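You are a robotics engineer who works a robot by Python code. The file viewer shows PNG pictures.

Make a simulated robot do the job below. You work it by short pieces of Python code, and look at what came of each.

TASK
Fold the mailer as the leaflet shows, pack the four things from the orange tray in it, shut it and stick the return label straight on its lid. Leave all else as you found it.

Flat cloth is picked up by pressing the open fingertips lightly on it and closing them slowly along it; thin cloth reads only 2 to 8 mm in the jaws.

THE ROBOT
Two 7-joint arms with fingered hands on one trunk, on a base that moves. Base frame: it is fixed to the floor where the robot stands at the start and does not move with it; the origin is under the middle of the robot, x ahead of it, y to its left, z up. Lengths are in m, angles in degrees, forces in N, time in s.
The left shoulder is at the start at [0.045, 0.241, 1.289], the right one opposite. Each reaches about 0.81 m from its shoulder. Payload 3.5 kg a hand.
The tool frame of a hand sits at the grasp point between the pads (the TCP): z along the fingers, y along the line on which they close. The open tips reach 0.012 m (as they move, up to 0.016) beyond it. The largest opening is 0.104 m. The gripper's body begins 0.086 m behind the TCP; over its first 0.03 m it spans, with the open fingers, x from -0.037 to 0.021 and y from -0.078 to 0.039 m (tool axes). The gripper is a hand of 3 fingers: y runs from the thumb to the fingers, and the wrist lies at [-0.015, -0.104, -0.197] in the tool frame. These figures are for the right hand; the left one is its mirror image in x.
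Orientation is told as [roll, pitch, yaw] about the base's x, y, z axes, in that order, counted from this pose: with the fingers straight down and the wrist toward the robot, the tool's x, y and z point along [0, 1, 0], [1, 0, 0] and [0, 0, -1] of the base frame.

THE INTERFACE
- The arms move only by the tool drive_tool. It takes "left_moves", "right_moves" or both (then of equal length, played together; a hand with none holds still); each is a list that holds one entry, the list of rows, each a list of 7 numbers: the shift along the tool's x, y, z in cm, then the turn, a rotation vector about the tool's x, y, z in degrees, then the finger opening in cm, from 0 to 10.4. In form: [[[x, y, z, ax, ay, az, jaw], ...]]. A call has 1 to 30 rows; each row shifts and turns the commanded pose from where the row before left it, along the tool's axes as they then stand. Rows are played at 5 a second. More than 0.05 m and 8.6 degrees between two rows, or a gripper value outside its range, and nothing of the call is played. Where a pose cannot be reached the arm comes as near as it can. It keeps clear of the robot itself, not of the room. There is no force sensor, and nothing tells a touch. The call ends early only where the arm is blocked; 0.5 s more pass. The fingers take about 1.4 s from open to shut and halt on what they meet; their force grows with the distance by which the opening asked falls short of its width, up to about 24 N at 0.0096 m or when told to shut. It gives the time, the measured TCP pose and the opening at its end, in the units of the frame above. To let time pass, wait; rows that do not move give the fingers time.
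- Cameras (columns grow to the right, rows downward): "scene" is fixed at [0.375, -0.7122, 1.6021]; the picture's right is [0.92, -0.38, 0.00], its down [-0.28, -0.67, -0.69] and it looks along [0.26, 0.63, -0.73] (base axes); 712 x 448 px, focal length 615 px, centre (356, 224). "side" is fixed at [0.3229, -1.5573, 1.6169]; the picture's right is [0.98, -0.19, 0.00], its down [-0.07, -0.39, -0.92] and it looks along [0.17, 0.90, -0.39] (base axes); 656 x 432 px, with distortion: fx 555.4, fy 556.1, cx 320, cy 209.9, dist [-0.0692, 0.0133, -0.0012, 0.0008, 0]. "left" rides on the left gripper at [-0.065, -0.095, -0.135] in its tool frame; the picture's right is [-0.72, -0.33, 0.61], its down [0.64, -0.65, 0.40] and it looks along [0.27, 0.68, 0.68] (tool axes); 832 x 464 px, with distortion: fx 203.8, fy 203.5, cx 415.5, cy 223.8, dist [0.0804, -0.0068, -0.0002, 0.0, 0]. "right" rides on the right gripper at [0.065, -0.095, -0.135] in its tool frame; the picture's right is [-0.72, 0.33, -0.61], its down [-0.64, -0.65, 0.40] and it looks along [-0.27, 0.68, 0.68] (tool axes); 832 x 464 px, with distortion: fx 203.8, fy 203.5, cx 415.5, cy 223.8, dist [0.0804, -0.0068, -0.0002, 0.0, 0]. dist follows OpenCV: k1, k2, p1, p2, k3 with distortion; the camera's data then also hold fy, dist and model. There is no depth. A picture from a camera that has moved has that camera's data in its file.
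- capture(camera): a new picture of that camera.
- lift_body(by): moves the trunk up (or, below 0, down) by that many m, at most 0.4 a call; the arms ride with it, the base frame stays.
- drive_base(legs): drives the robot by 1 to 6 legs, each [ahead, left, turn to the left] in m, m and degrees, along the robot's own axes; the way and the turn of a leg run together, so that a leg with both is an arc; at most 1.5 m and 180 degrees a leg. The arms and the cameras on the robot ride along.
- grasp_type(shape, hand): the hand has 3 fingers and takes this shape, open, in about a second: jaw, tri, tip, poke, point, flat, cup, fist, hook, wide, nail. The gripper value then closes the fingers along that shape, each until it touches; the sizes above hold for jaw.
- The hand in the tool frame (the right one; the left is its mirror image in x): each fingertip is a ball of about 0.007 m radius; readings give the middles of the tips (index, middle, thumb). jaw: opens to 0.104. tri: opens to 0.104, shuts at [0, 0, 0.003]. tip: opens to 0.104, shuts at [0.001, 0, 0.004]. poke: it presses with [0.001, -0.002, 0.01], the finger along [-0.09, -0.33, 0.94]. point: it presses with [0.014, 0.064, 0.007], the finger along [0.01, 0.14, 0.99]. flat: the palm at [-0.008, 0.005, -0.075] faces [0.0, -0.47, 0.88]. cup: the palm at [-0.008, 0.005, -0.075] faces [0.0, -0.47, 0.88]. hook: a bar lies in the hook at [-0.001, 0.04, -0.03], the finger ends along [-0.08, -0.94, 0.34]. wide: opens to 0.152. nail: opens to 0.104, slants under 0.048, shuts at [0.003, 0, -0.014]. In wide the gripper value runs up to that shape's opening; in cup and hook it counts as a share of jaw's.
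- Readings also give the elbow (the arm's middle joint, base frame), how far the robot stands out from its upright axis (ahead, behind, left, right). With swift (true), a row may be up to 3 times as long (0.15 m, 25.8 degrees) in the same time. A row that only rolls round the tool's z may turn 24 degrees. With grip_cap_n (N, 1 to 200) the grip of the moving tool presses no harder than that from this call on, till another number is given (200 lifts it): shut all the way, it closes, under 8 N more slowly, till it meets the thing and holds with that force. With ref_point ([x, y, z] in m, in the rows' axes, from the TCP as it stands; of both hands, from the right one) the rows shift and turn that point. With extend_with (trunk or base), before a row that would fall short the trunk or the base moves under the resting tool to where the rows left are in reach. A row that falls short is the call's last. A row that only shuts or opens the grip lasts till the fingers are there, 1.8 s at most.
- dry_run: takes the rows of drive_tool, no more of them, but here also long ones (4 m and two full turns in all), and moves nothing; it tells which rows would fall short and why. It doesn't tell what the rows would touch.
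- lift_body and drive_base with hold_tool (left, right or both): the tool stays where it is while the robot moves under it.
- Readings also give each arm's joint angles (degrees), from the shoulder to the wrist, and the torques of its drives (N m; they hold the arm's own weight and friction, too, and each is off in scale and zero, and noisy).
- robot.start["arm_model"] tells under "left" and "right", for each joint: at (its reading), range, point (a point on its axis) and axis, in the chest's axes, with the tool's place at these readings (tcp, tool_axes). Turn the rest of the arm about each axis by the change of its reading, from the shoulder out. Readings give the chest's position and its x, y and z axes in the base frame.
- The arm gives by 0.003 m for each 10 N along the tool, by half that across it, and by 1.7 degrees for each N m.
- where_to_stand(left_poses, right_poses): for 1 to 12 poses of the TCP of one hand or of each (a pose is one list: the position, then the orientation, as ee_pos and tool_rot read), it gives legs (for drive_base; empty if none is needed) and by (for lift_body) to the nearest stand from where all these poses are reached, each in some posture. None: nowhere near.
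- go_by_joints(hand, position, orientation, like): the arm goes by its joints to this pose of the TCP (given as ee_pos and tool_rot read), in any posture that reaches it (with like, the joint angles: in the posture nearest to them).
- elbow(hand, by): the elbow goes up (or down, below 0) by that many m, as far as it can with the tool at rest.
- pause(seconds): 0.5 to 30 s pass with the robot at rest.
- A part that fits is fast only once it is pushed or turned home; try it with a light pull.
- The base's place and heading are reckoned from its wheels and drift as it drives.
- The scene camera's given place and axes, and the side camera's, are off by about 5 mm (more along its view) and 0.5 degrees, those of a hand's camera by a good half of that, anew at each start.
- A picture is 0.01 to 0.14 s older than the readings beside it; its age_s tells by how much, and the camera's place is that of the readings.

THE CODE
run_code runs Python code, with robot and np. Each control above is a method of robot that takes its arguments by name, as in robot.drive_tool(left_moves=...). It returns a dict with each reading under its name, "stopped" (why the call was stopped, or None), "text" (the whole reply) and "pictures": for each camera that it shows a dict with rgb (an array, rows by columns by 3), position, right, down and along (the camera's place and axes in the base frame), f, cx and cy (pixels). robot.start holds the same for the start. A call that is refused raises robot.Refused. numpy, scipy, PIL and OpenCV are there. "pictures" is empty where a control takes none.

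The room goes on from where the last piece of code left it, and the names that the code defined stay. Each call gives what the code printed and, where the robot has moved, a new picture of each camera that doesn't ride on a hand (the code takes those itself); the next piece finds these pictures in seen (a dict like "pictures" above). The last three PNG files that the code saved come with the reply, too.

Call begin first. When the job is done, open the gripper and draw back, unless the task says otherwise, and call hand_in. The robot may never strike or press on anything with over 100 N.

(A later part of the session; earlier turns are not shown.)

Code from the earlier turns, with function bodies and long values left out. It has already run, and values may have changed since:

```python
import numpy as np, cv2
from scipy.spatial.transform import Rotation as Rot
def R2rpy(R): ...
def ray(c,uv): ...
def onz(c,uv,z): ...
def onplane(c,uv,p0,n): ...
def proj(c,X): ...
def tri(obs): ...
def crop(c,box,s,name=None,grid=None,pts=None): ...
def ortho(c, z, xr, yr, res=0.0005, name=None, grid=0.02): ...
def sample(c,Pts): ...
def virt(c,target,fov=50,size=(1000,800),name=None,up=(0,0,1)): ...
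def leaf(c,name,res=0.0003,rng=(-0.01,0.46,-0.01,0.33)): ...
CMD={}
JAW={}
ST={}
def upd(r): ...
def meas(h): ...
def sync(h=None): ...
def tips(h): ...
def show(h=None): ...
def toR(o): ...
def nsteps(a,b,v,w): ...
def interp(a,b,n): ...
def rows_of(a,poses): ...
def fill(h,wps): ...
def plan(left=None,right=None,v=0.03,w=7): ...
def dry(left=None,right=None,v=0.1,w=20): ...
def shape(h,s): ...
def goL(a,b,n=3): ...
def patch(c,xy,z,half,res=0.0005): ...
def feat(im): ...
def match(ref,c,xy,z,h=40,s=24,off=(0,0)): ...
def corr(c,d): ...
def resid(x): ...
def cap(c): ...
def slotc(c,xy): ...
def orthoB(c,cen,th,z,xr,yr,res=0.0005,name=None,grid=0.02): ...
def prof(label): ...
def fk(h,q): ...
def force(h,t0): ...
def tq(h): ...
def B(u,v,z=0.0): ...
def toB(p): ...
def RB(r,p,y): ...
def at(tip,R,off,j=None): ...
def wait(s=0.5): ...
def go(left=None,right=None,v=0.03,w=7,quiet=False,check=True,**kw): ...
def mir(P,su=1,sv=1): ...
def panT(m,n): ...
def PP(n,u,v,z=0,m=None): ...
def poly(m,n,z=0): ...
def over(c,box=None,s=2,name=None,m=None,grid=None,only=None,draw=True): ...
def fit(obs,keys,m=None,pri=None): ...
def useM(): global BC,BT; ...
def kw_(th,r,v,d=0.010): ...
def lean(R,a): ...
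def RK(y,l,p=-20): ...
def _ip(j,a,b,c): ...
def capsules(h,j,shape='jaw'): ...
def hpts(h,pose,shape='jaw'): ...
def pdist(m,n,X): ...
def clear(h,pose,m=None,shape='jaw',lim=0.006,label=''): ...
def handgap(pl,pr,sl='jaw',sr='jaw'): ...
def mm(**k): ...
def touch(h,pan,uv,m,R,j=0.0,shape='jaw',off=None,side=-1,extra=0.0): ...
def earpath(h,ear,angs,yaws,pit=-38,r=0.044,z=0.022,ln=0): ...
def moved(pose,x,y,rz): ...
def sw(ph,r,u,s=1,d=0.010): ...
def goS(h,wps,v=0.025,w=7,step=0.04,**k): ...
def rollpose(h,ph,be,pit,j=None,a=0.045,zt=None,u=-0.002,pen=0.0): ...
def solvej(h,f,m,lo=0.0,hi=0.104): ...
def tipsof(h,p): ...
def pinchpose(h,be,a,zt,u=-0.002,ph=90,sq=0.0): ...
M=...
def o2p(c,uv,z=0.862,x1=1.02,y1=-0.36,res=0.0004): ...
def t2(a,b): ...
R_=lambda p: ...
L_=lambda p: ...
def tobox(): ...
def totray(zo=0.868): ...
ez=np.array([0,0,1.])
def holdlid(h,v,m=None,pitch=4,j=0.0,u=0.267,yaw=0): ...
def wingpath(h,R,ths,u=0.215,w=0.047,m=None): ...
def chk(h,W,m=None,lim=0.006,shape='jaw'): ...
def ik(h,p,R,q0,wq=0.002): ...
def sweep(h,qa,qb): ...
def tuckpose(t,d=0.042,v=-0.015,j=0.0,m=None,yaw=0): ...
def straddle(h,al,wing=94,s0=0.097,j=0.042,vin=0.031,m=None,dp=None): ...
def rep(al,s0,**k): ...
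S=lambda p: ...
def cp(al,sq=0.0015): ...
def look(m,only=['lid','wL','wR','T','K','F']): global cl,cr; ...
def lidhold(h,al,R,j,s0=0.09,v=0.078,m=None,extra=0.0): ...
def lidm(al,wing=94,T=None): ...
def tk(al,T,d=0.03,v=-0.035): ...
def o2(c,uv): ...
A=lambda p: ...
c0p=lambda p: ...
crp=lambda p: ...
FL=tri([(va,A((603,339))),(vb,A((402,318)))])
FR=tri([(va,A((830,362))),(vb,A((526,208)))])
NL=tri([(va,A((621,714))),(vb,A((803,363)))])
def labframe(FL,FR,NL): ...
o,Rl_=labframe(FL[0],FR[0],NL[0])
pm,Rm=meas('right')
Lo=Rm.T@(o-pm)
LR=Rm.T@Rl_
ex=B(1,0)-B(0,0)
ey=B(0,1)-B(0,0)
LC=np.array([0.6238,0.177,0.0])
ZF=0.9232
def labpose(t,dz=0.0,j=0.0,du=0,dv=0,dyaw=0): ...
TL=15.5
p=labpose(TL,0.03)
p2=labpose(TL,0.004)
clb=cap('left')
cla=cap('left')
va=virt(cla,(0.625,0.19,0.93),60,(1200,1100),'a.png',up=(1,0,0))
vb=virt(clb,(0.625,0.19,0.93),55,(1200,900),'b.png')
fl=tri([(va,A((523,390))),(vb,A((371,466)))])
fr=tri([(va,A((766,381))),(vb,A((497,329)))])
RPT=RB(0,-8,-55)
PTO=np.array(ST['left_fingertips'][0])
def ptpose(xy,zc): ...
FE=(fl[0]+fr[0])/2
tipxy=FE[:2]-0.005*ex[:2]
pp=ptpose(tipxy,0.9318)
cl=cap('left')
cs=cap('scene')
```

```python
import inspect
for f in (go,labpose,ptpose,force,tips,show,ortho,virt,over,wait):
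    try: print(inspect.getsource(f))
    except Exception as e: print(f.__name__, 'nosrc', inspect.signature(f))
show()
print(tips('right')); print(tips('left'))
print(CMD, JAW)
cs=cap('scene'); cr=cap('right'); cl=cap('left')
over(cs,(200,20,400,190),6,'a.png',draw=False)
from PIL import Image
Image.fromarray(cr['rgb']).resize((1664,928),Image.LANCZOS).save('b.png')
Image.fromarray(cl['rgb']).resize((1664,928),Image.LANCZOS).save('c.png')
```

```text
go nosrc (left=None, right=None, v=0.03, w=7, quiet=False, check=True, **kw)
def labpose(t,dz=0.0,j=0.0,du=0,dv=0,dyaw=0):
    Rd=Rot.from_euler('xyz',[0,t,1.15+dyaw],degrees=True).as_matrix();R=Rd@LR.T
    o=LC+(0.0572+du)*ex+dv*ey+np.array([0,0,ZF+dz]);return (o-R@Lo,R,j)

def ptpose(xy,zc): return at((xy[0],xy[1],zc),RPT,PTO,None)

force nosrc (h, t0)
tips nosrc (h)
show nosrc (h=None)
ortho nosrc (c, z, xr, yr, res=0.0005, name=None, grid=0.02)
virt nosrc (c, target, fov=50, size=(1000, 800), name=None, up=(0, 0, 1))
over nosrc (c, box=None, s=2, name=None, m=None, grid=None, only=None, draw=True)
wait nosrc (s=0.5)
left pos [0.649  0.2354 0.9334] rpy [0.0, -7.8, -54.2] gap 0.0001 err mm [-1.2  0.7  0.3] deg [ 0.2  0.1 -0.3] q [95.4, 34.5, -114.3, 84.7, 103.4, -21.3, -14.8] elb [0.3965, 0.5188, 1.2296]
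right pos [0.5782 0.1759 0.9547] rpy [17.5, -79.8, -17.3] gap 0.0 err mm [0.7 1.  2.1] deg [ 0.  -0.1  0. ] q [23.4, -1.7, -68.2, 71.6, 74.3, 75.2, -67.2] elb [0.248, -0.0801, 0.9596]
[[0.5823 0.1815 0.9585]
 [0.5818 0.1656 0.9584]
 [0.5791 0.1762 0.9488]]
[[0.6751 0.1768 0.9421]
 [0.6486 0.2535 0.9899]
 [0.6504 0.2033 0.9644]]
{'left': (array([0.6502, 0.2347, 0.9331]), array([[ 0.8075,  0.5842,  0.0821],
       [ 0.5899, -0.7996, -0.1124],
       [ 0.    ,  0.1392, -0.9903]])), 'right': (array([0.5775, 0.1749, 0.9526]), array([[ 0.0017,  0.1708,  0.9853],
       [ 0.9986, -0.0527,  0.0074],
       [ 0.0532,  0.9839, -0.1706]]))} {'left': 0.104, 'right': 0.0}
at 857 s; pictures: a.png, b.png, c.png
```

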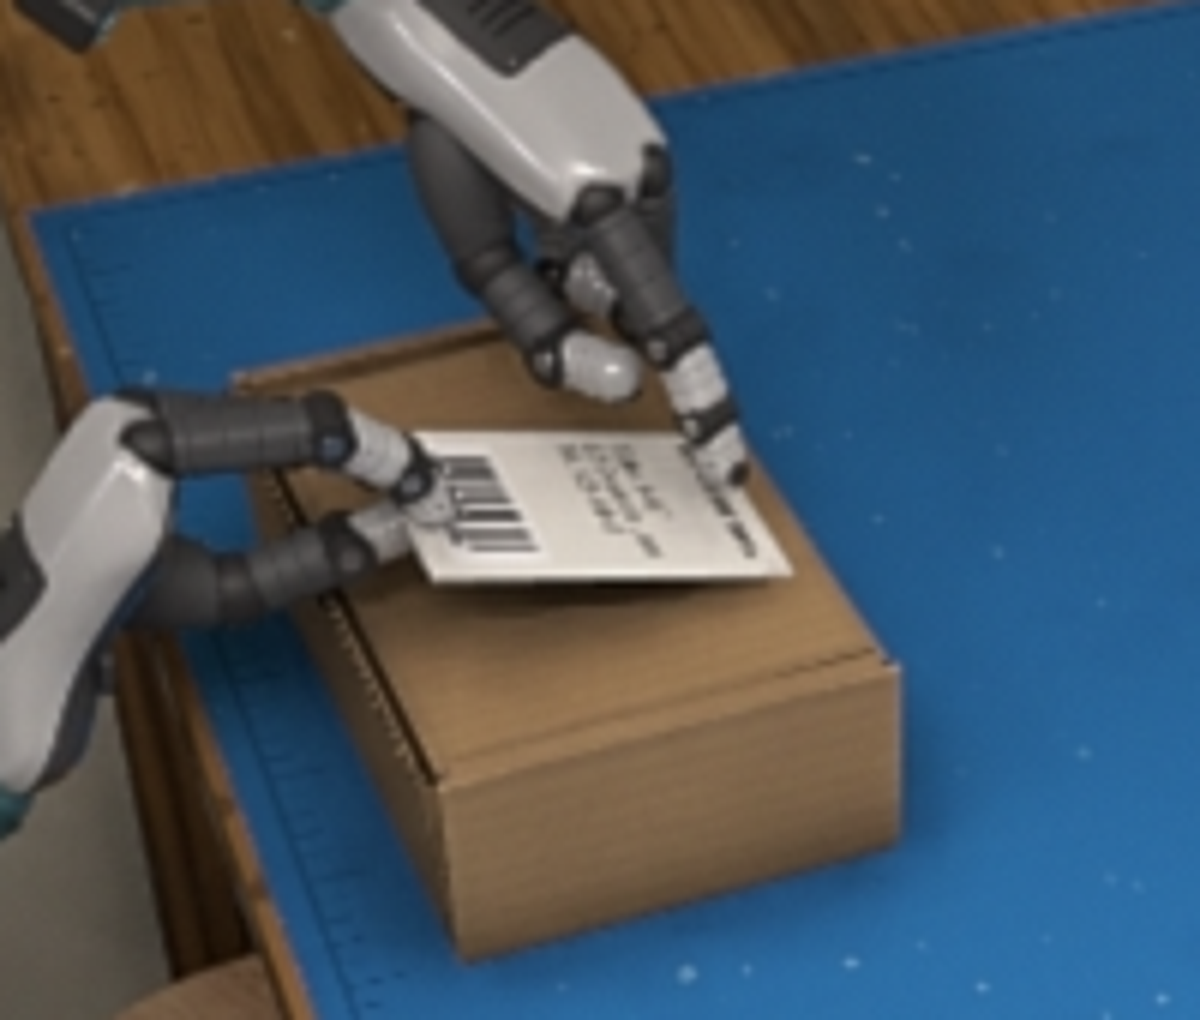

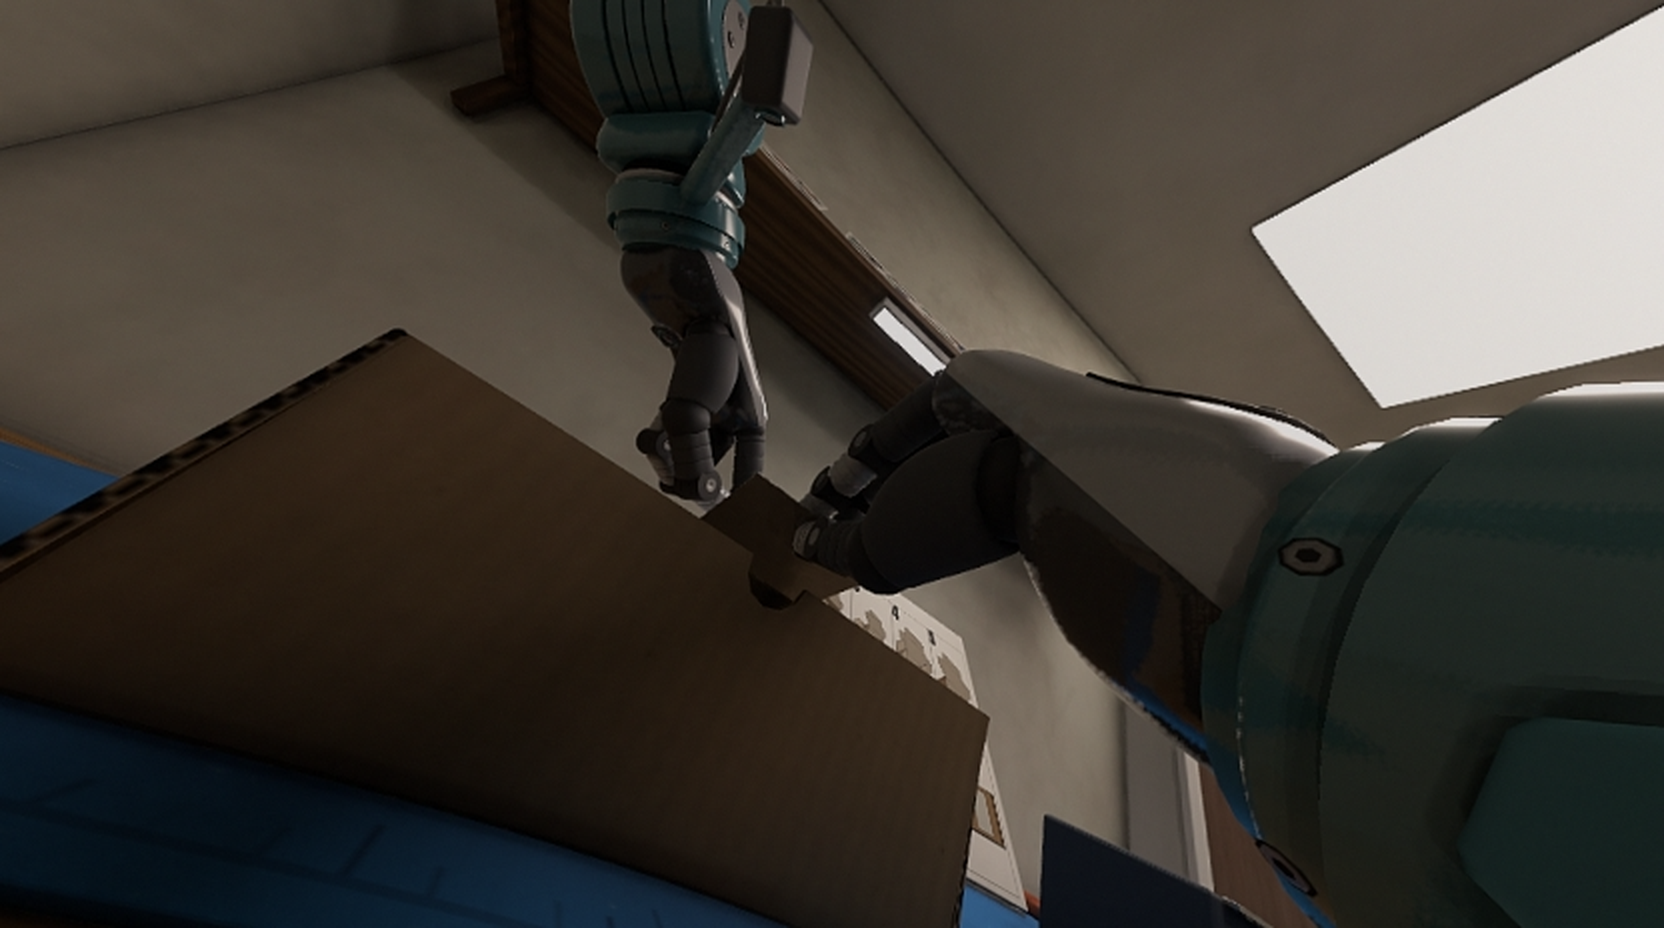

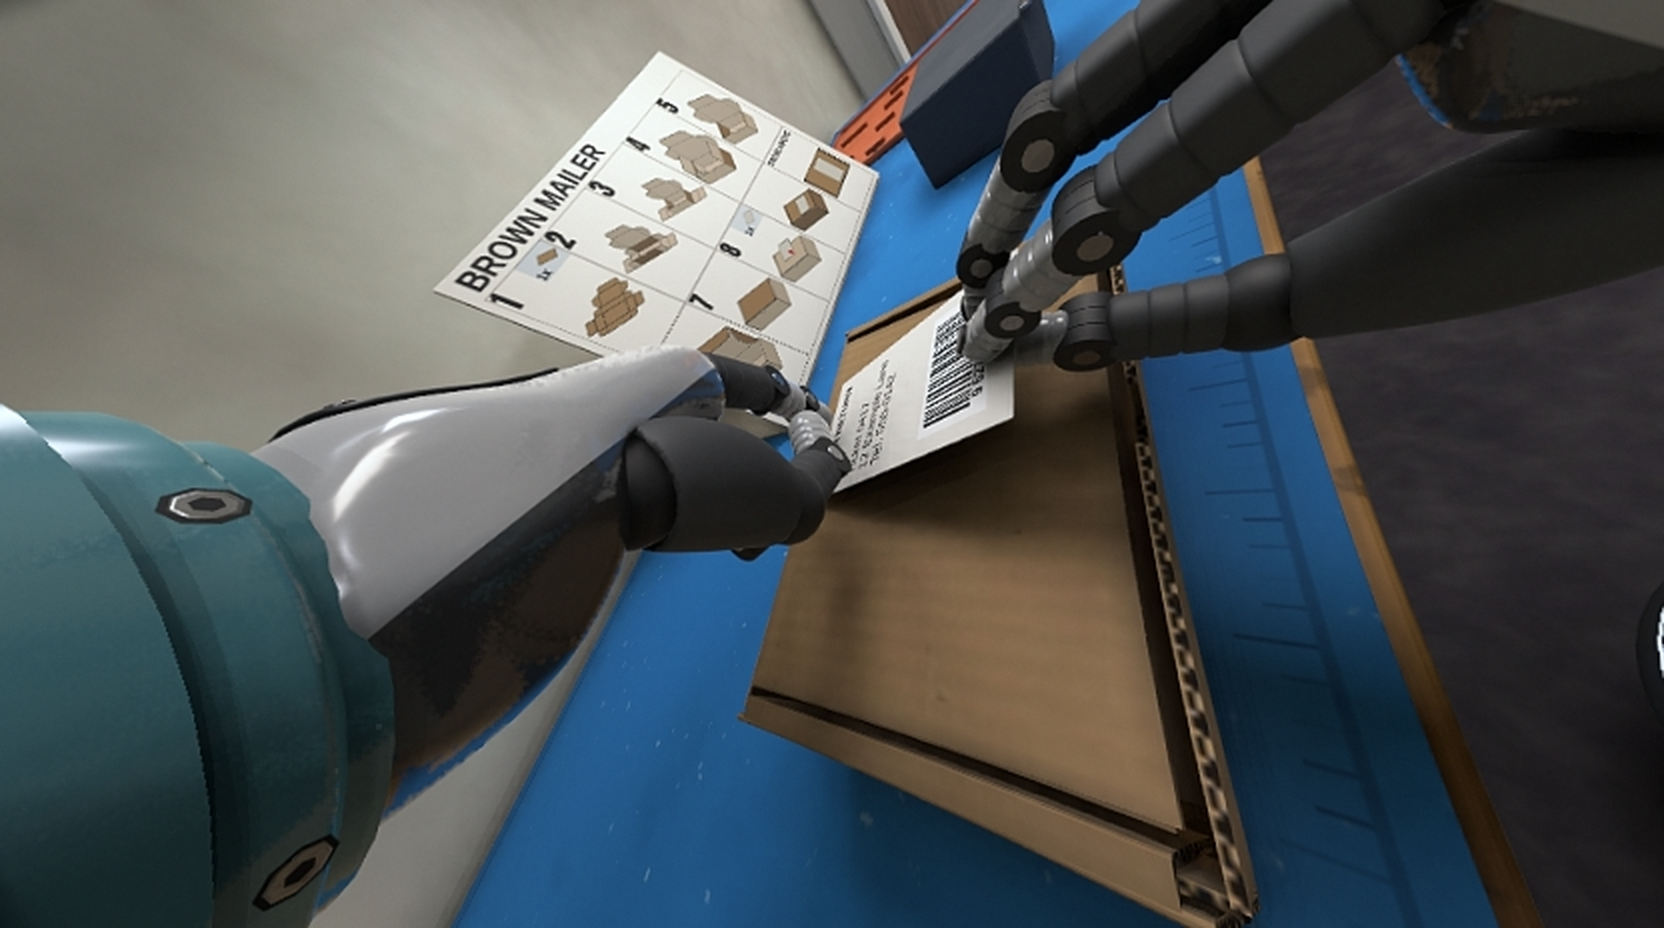

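```python
p,R=CMD['right']
go(right=[(p+np.array([0,0,-0.0015]),R,0.0)],v=0.002,quiet=True)
t0l=tq('left'); t0r=tq('right')
for zc in (0.937,0.934,0.932):
    go(left=[ptpose(tipxy,zc)],v=0.003,quiet=True)
    print(zc,tips('left')[0],force('left',t0l),force('right',t0r),tips('right')[2])
show()
cs=cap('scene'); cl=cap('left')
over(cs,(200,20,400,190),6,'a.png',draw=False)
virt(cl,(0.625,0.177,0.93),60,(1200,900),'b.png')
```

```text
0.937 [0.6749 0.1757 0.9364] [-0.2965 -0.1606 -0.0308] [0.8927 0.0878 0.1168] [0.5774 0.1766 0.9464]
0.934 [0.6746 0.1756 0.9344] [-0.2151 -0.2085 -0.2102] [ 0.5294 -0.0277  0.1011] [0.5774 0.1766 0.9463]
0.932 [0.6756 0.1765 0.9313] [ 0.2359 -0.096   0.5025] [ 0.8218 -0.0284  0.0913] [0.5774 0.1766 0.9463]
left pos [0.6496 0.2351 0.9226] rpy [-0.1, -7.8, -54.3] gap 0.0001 err mm [-0.6  0.4 -0.5] deg [ 0.1  0.2 -0.5] q [93.9, 34.2, -114.0, 83.7, 103.3, -20.7, -15.6] elb [0.3968, 0.5162, 1.2214]
right pos [0.5765 0.1763 0.9522] rpy [17.6, -79.8, -17.4] gap 0.0 err mm [-1.   1.4  1.1] deg [ 0.  -0.1  0. ] q [24.6, -1.4, -70.0, 70.9, 76.0, 76.7, -67.0] elb [0.2528, -0.0807, 0.9612]
at 859 s; pictures: scene, side, a.png, b.png
```

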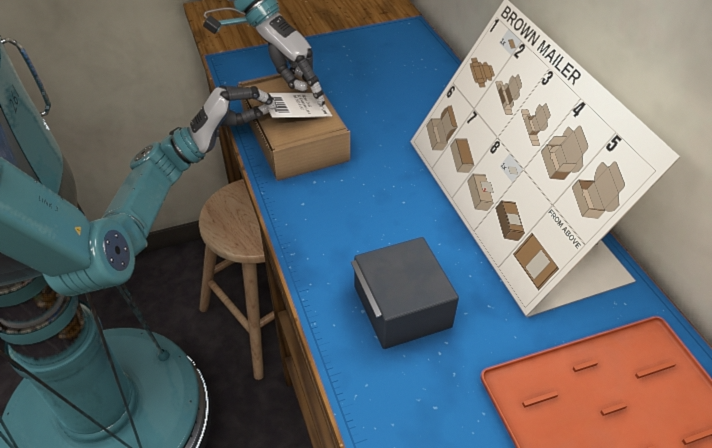

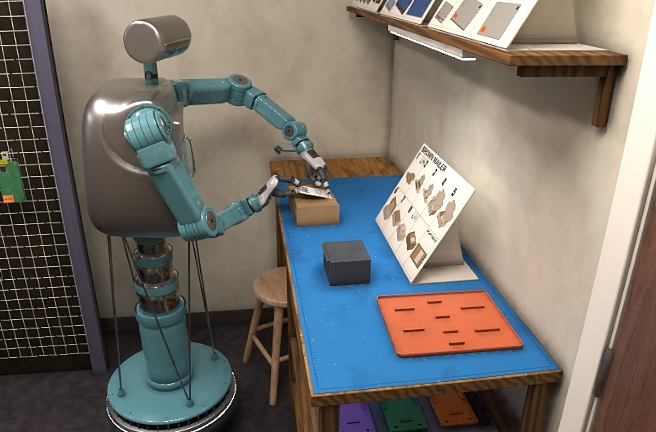

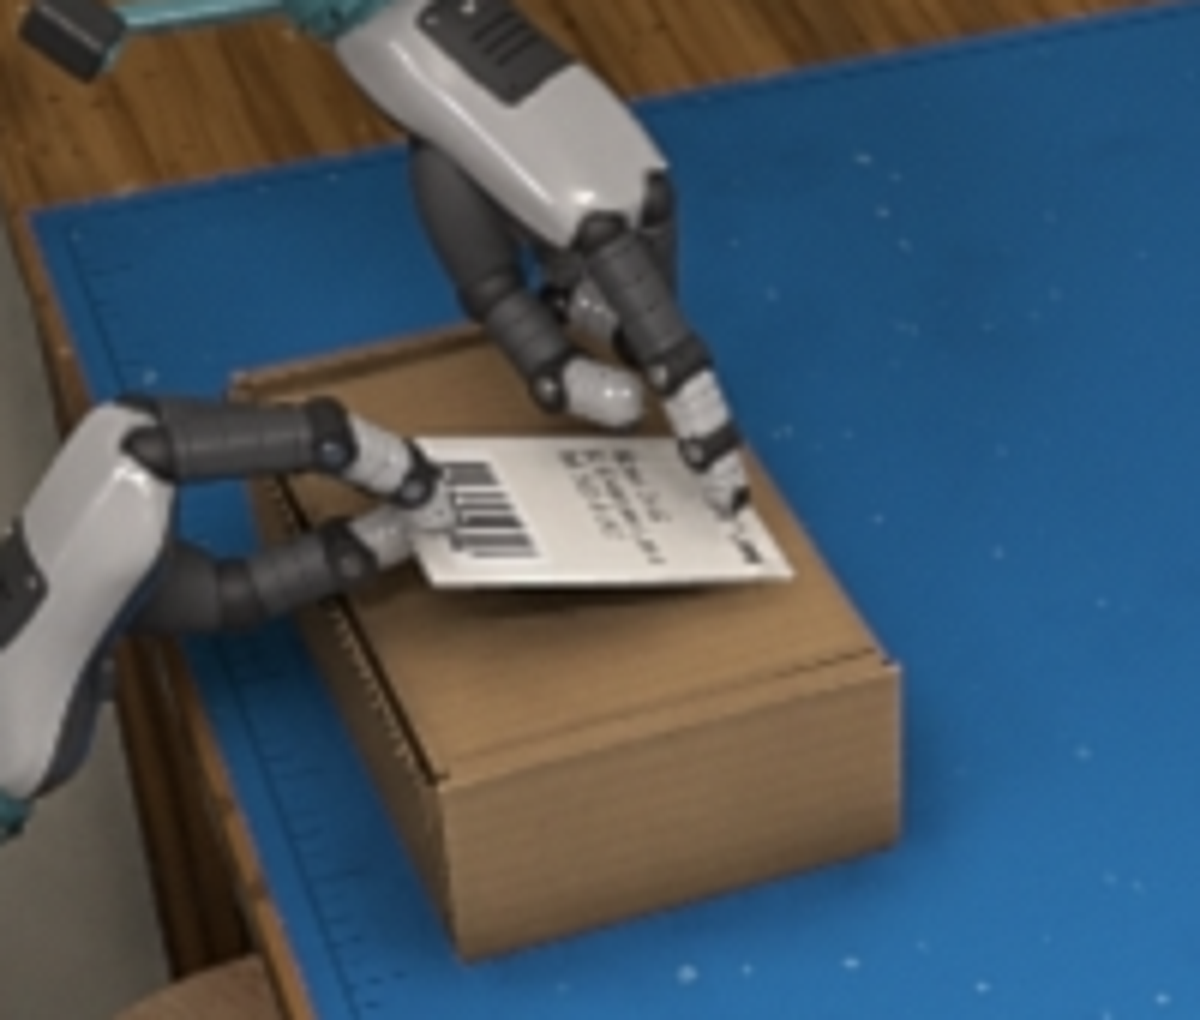

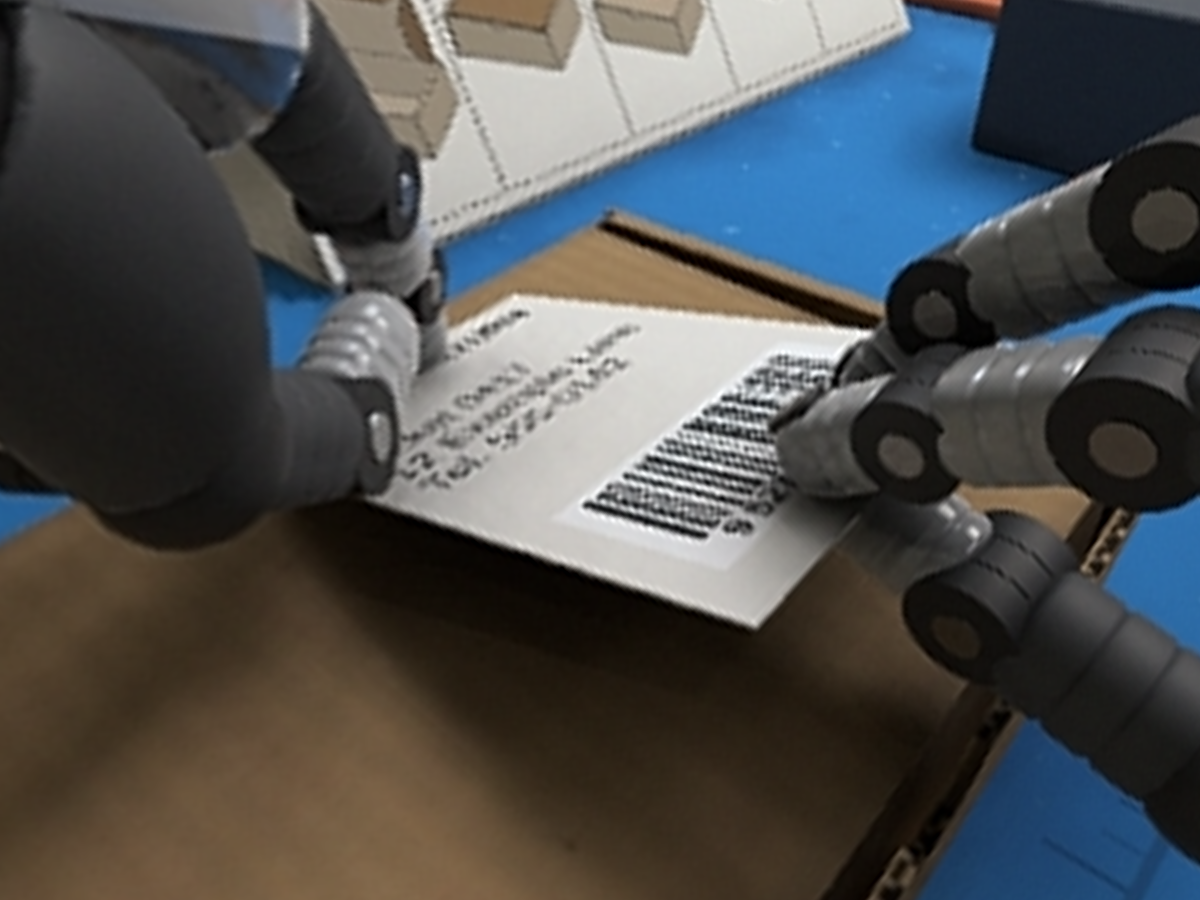

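```python
go(left=[ptpose(tipxy,0.9308)],v=0.003,quiet=True)
print(tips('left')[0],force('left',t0l),force('right',t0r),tips('right')[2])
p,R=CMD['right']
go(right=[(p+np.array([0,0,0.003]),R,0.008)],v=0.003,quiet=True)
wait(0.5)
print(tips('left')[0],force('left',t0l),force('right',t0r),tips('right'))
show()
cs=cap('scene'); cl=cap('left')
over(cs,(200,20,400,190),6,'a.png',draw=False)
virt(cl,(0.625,0.177,0.93),60,(1200,900),'b.png')
```

```text
[0.6745 0.1759 0.9306] [ 1.0825 -0.1868  1.1181] [ 0.3785  0.0156 -0.2174] [0.5773 0.1766 0.9463]
[0.6743 0.1756 0.931 ] [ 0.9912 -1.4605  1.2382] [ 0.2603  0.0075 -0.0544] [[0.5813 0.181  0.9621]
 [0.5812 0.163  0.9631]
 [0.577  0.1762 0.9431]]
left pos [0.6484 0.2343 0.9219] rpy [0.2, -8.1, -54.2] gap 0.0001 err mm [-1.8 -0.4  0. ] deg [ 0.  -0.2 -0.3] q [93.5, 34.2, -113.8, 83.7, 103.3, -20.5, -15.9] elb [0.3961, 0.516, 1.2212]
right pos [0.5758 0.175  0.9549] rpy [17.6, -79.8, -17.5] gap 0.0058 err mm [-1.7  0.1  0.8] deg [ 0.  -0.1 -0.1] q [24.5, -1.3, -69.9, 71.8, 76.1, 76.4, -67.7] elb [0.256, -0.0812, 0.9604]
at 861 s; pictures: scene, side, a.png, b.png
```

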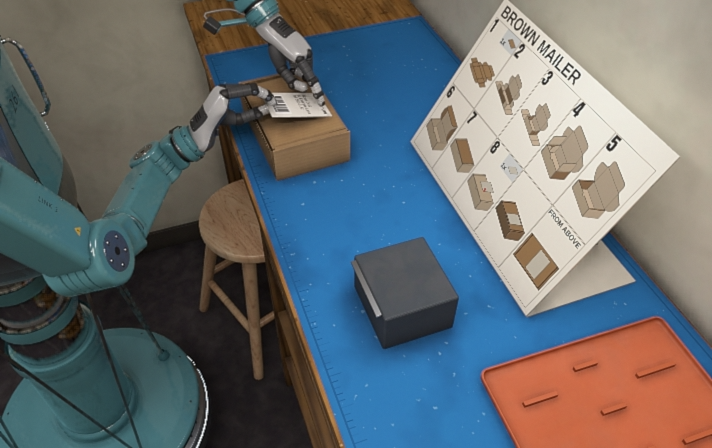

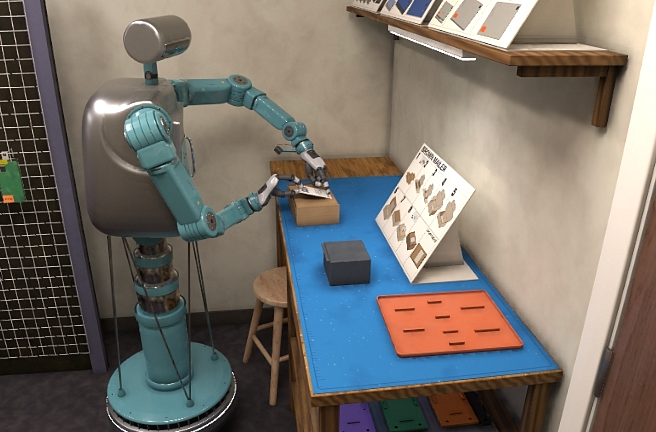

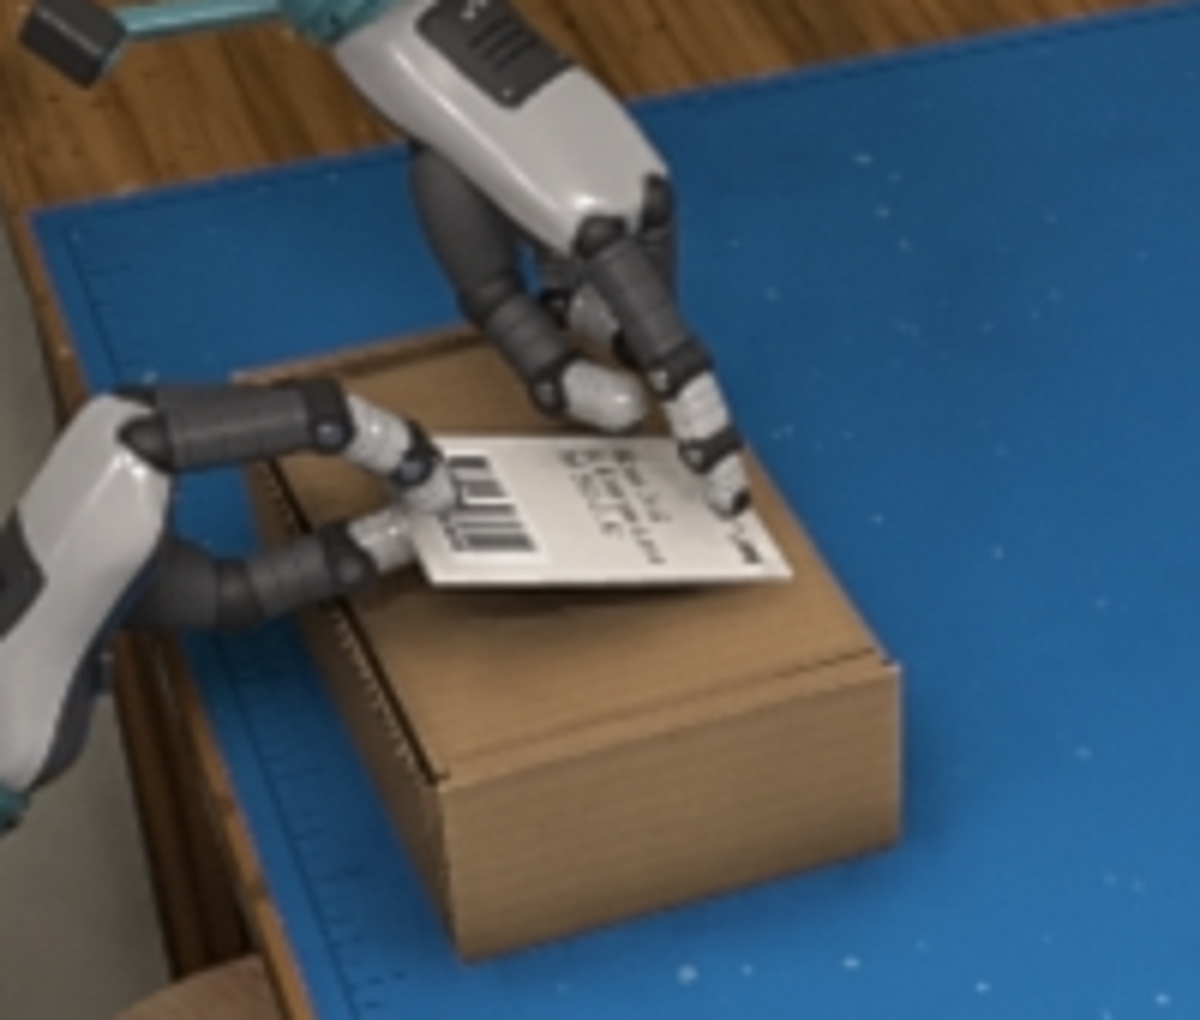

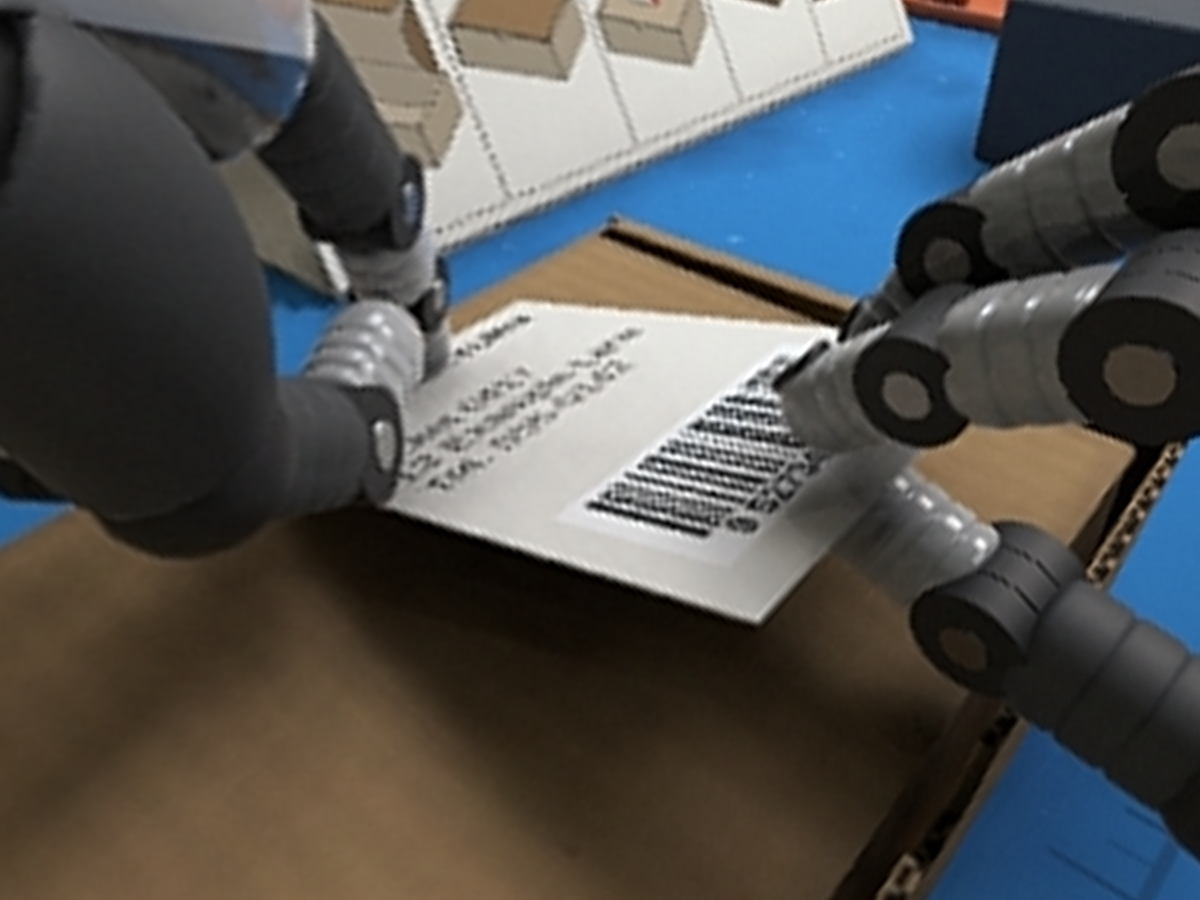

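```python
p,R=CMD['right']
go(right=[(p-0.022*ex+np.array([0,0,0.001]),R,0.008)],v=0.003,quiet=True)
wait(0.5)
print(tips('left')[0],force('left',t0l),force('right',t0r),tips('right'))
show()
cs=cap('scene'); cl=cap('left')
over(cs,(200,20,400,190),6,'a.png',draw=False)
virt(cl,(0.625,0.177,0.93),60,(1200,900),'b.png')
```

```text
[0.6744 0.1763 0.9292] [ 0.4803 -0.3508 -0.5444] [ 1.2004 -0.0567  0.3432] [[0.5624 0.1792 0.9669]
 [0.561  0.1621 0.9662]
 [0.5567 0.1743 0.9446]]
left pos [0.649  0.2342 0.9213] rpy [0.0, -7.8, -54.2] gap 0.0962 err mm [-1.2 -0.5 -0.6] deg [ 0.2  0.1 -0.3] q [93.6, 34.1, -113.9, 83.5, 103.2, -20.6, -15.7] elb [0.3973, 0.5177, 1.2184]
right pos [0.5558 0.174  0.9568] rpy [17.5, -79.9, -17.4] gap 0.0081 err mm [ 0.3 -0.5  1.7] deg [-0.  -0.2 -0.1] q [21.8, -0.1, -70.6, 75.8, 74.8, 77.1, -70.0] elb [0.2377, -0.0893, 0.9519]
at 863 s; pictures: scene, side, a.png, b.png
```

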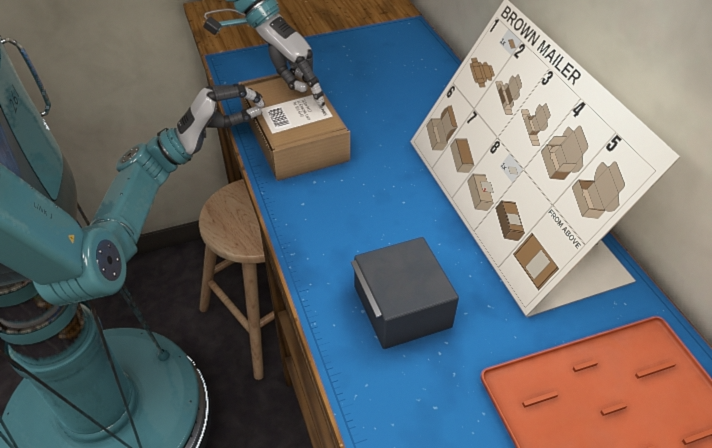

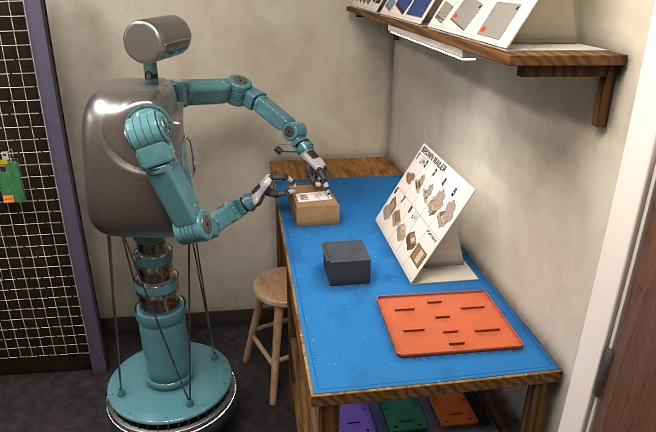

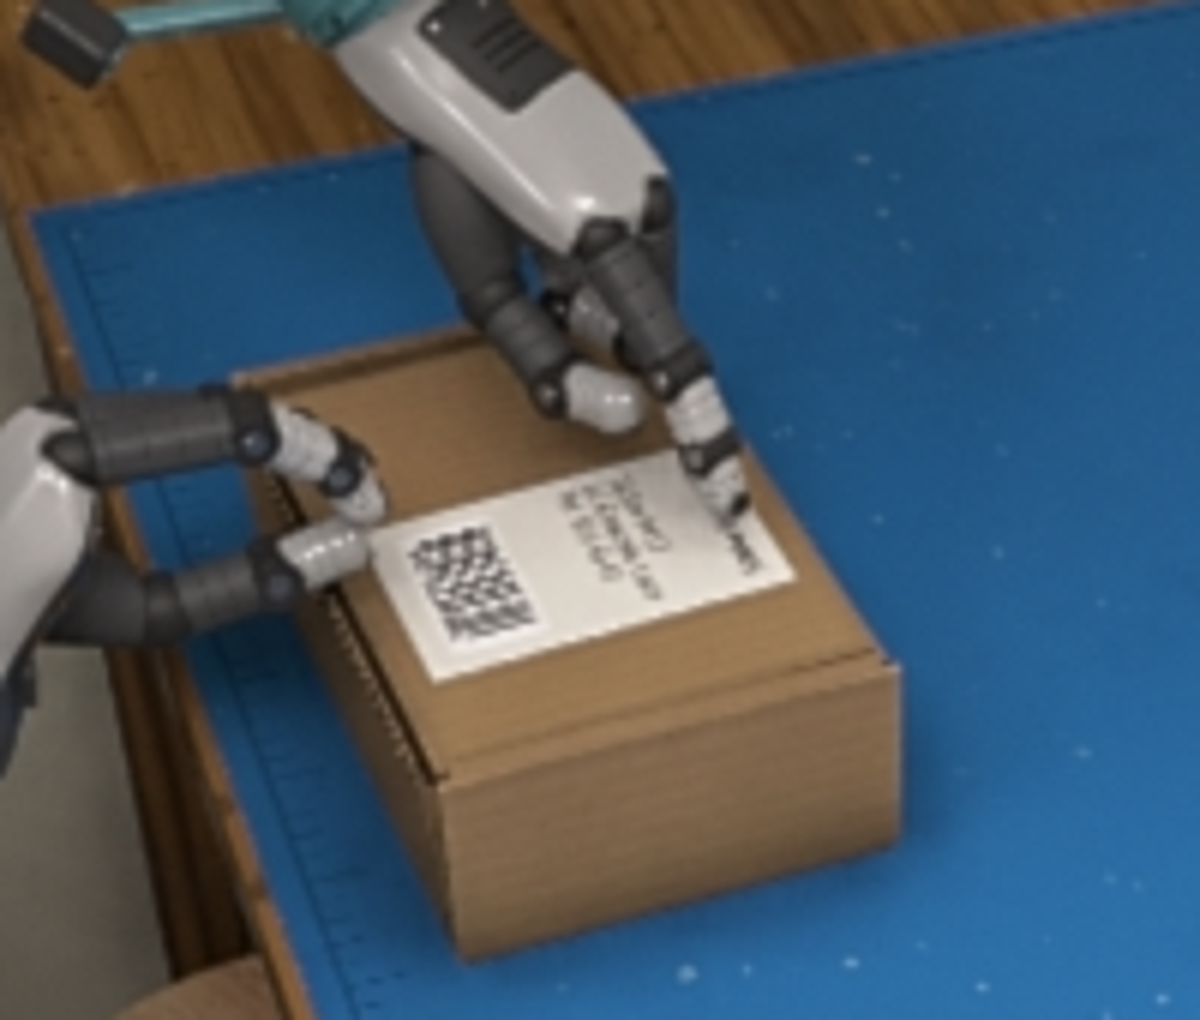

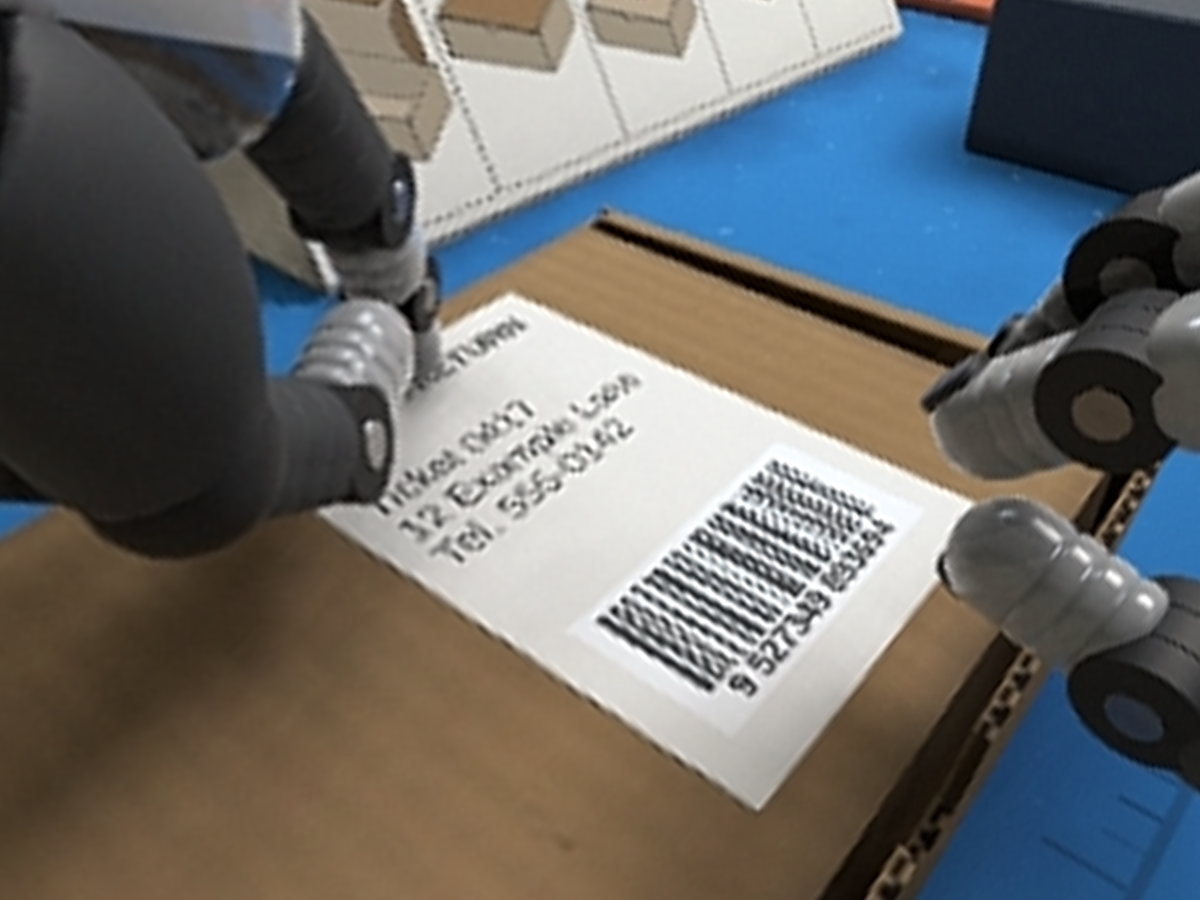

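```python
p,R=CMD['right']
go(right=[(p+np.array([-0.02,-0.01,0.03]),R,0.008),(p+np.array([-0.02,-0.12,0.09]),R,0.008)],v=0.02,quiet=True)
go(left=[ptpose(tipxy,0.94)],v=0.004,quiet=True)
go(left=[ptpose(tipxy,0.99)],v=0.02,quiet=True)
wait(0.5)
show()
cs=cap('scene'); cl=cap('left')
over(cs,(200,20,400,190),6,'a.png',draw=False)
ortho(cl,0.922,(0.53,0.73),(0.06,0.33),0.00025,'b.png',0.01)
ortho(cs,0.922,(0.53,0.73),(0.06,0.33),0.00025,'c.png',0.01)
```

```text
left pos [0.649  0.2348 0.9812] rpy [0.0, -7.8, -54.2] gap 0.0962 err mm [-1.2  0.1  0.1] deg [ 0.2  0.1 -0.3] q [100.8, 36.2, -113.3, 88.1, 104.2, -25.6, -12.1] elb [0.3933, 0.5263, 1.2535]
right pos [0.5363 0.0555 1.0468] rpy [17.6, -79.7, -17.5] gap 0.0081 err mm [0.8 1.  1.7] deg [ 0.  -0.  -0.1] q [16.2, 23.8, -63.8, 115.9, 84.0, 69.1, -85.3] elb [0.2126, -0.2129, 0.9633]
at 868 s; pictures: scene, side, a.png, b.png, c.png
```

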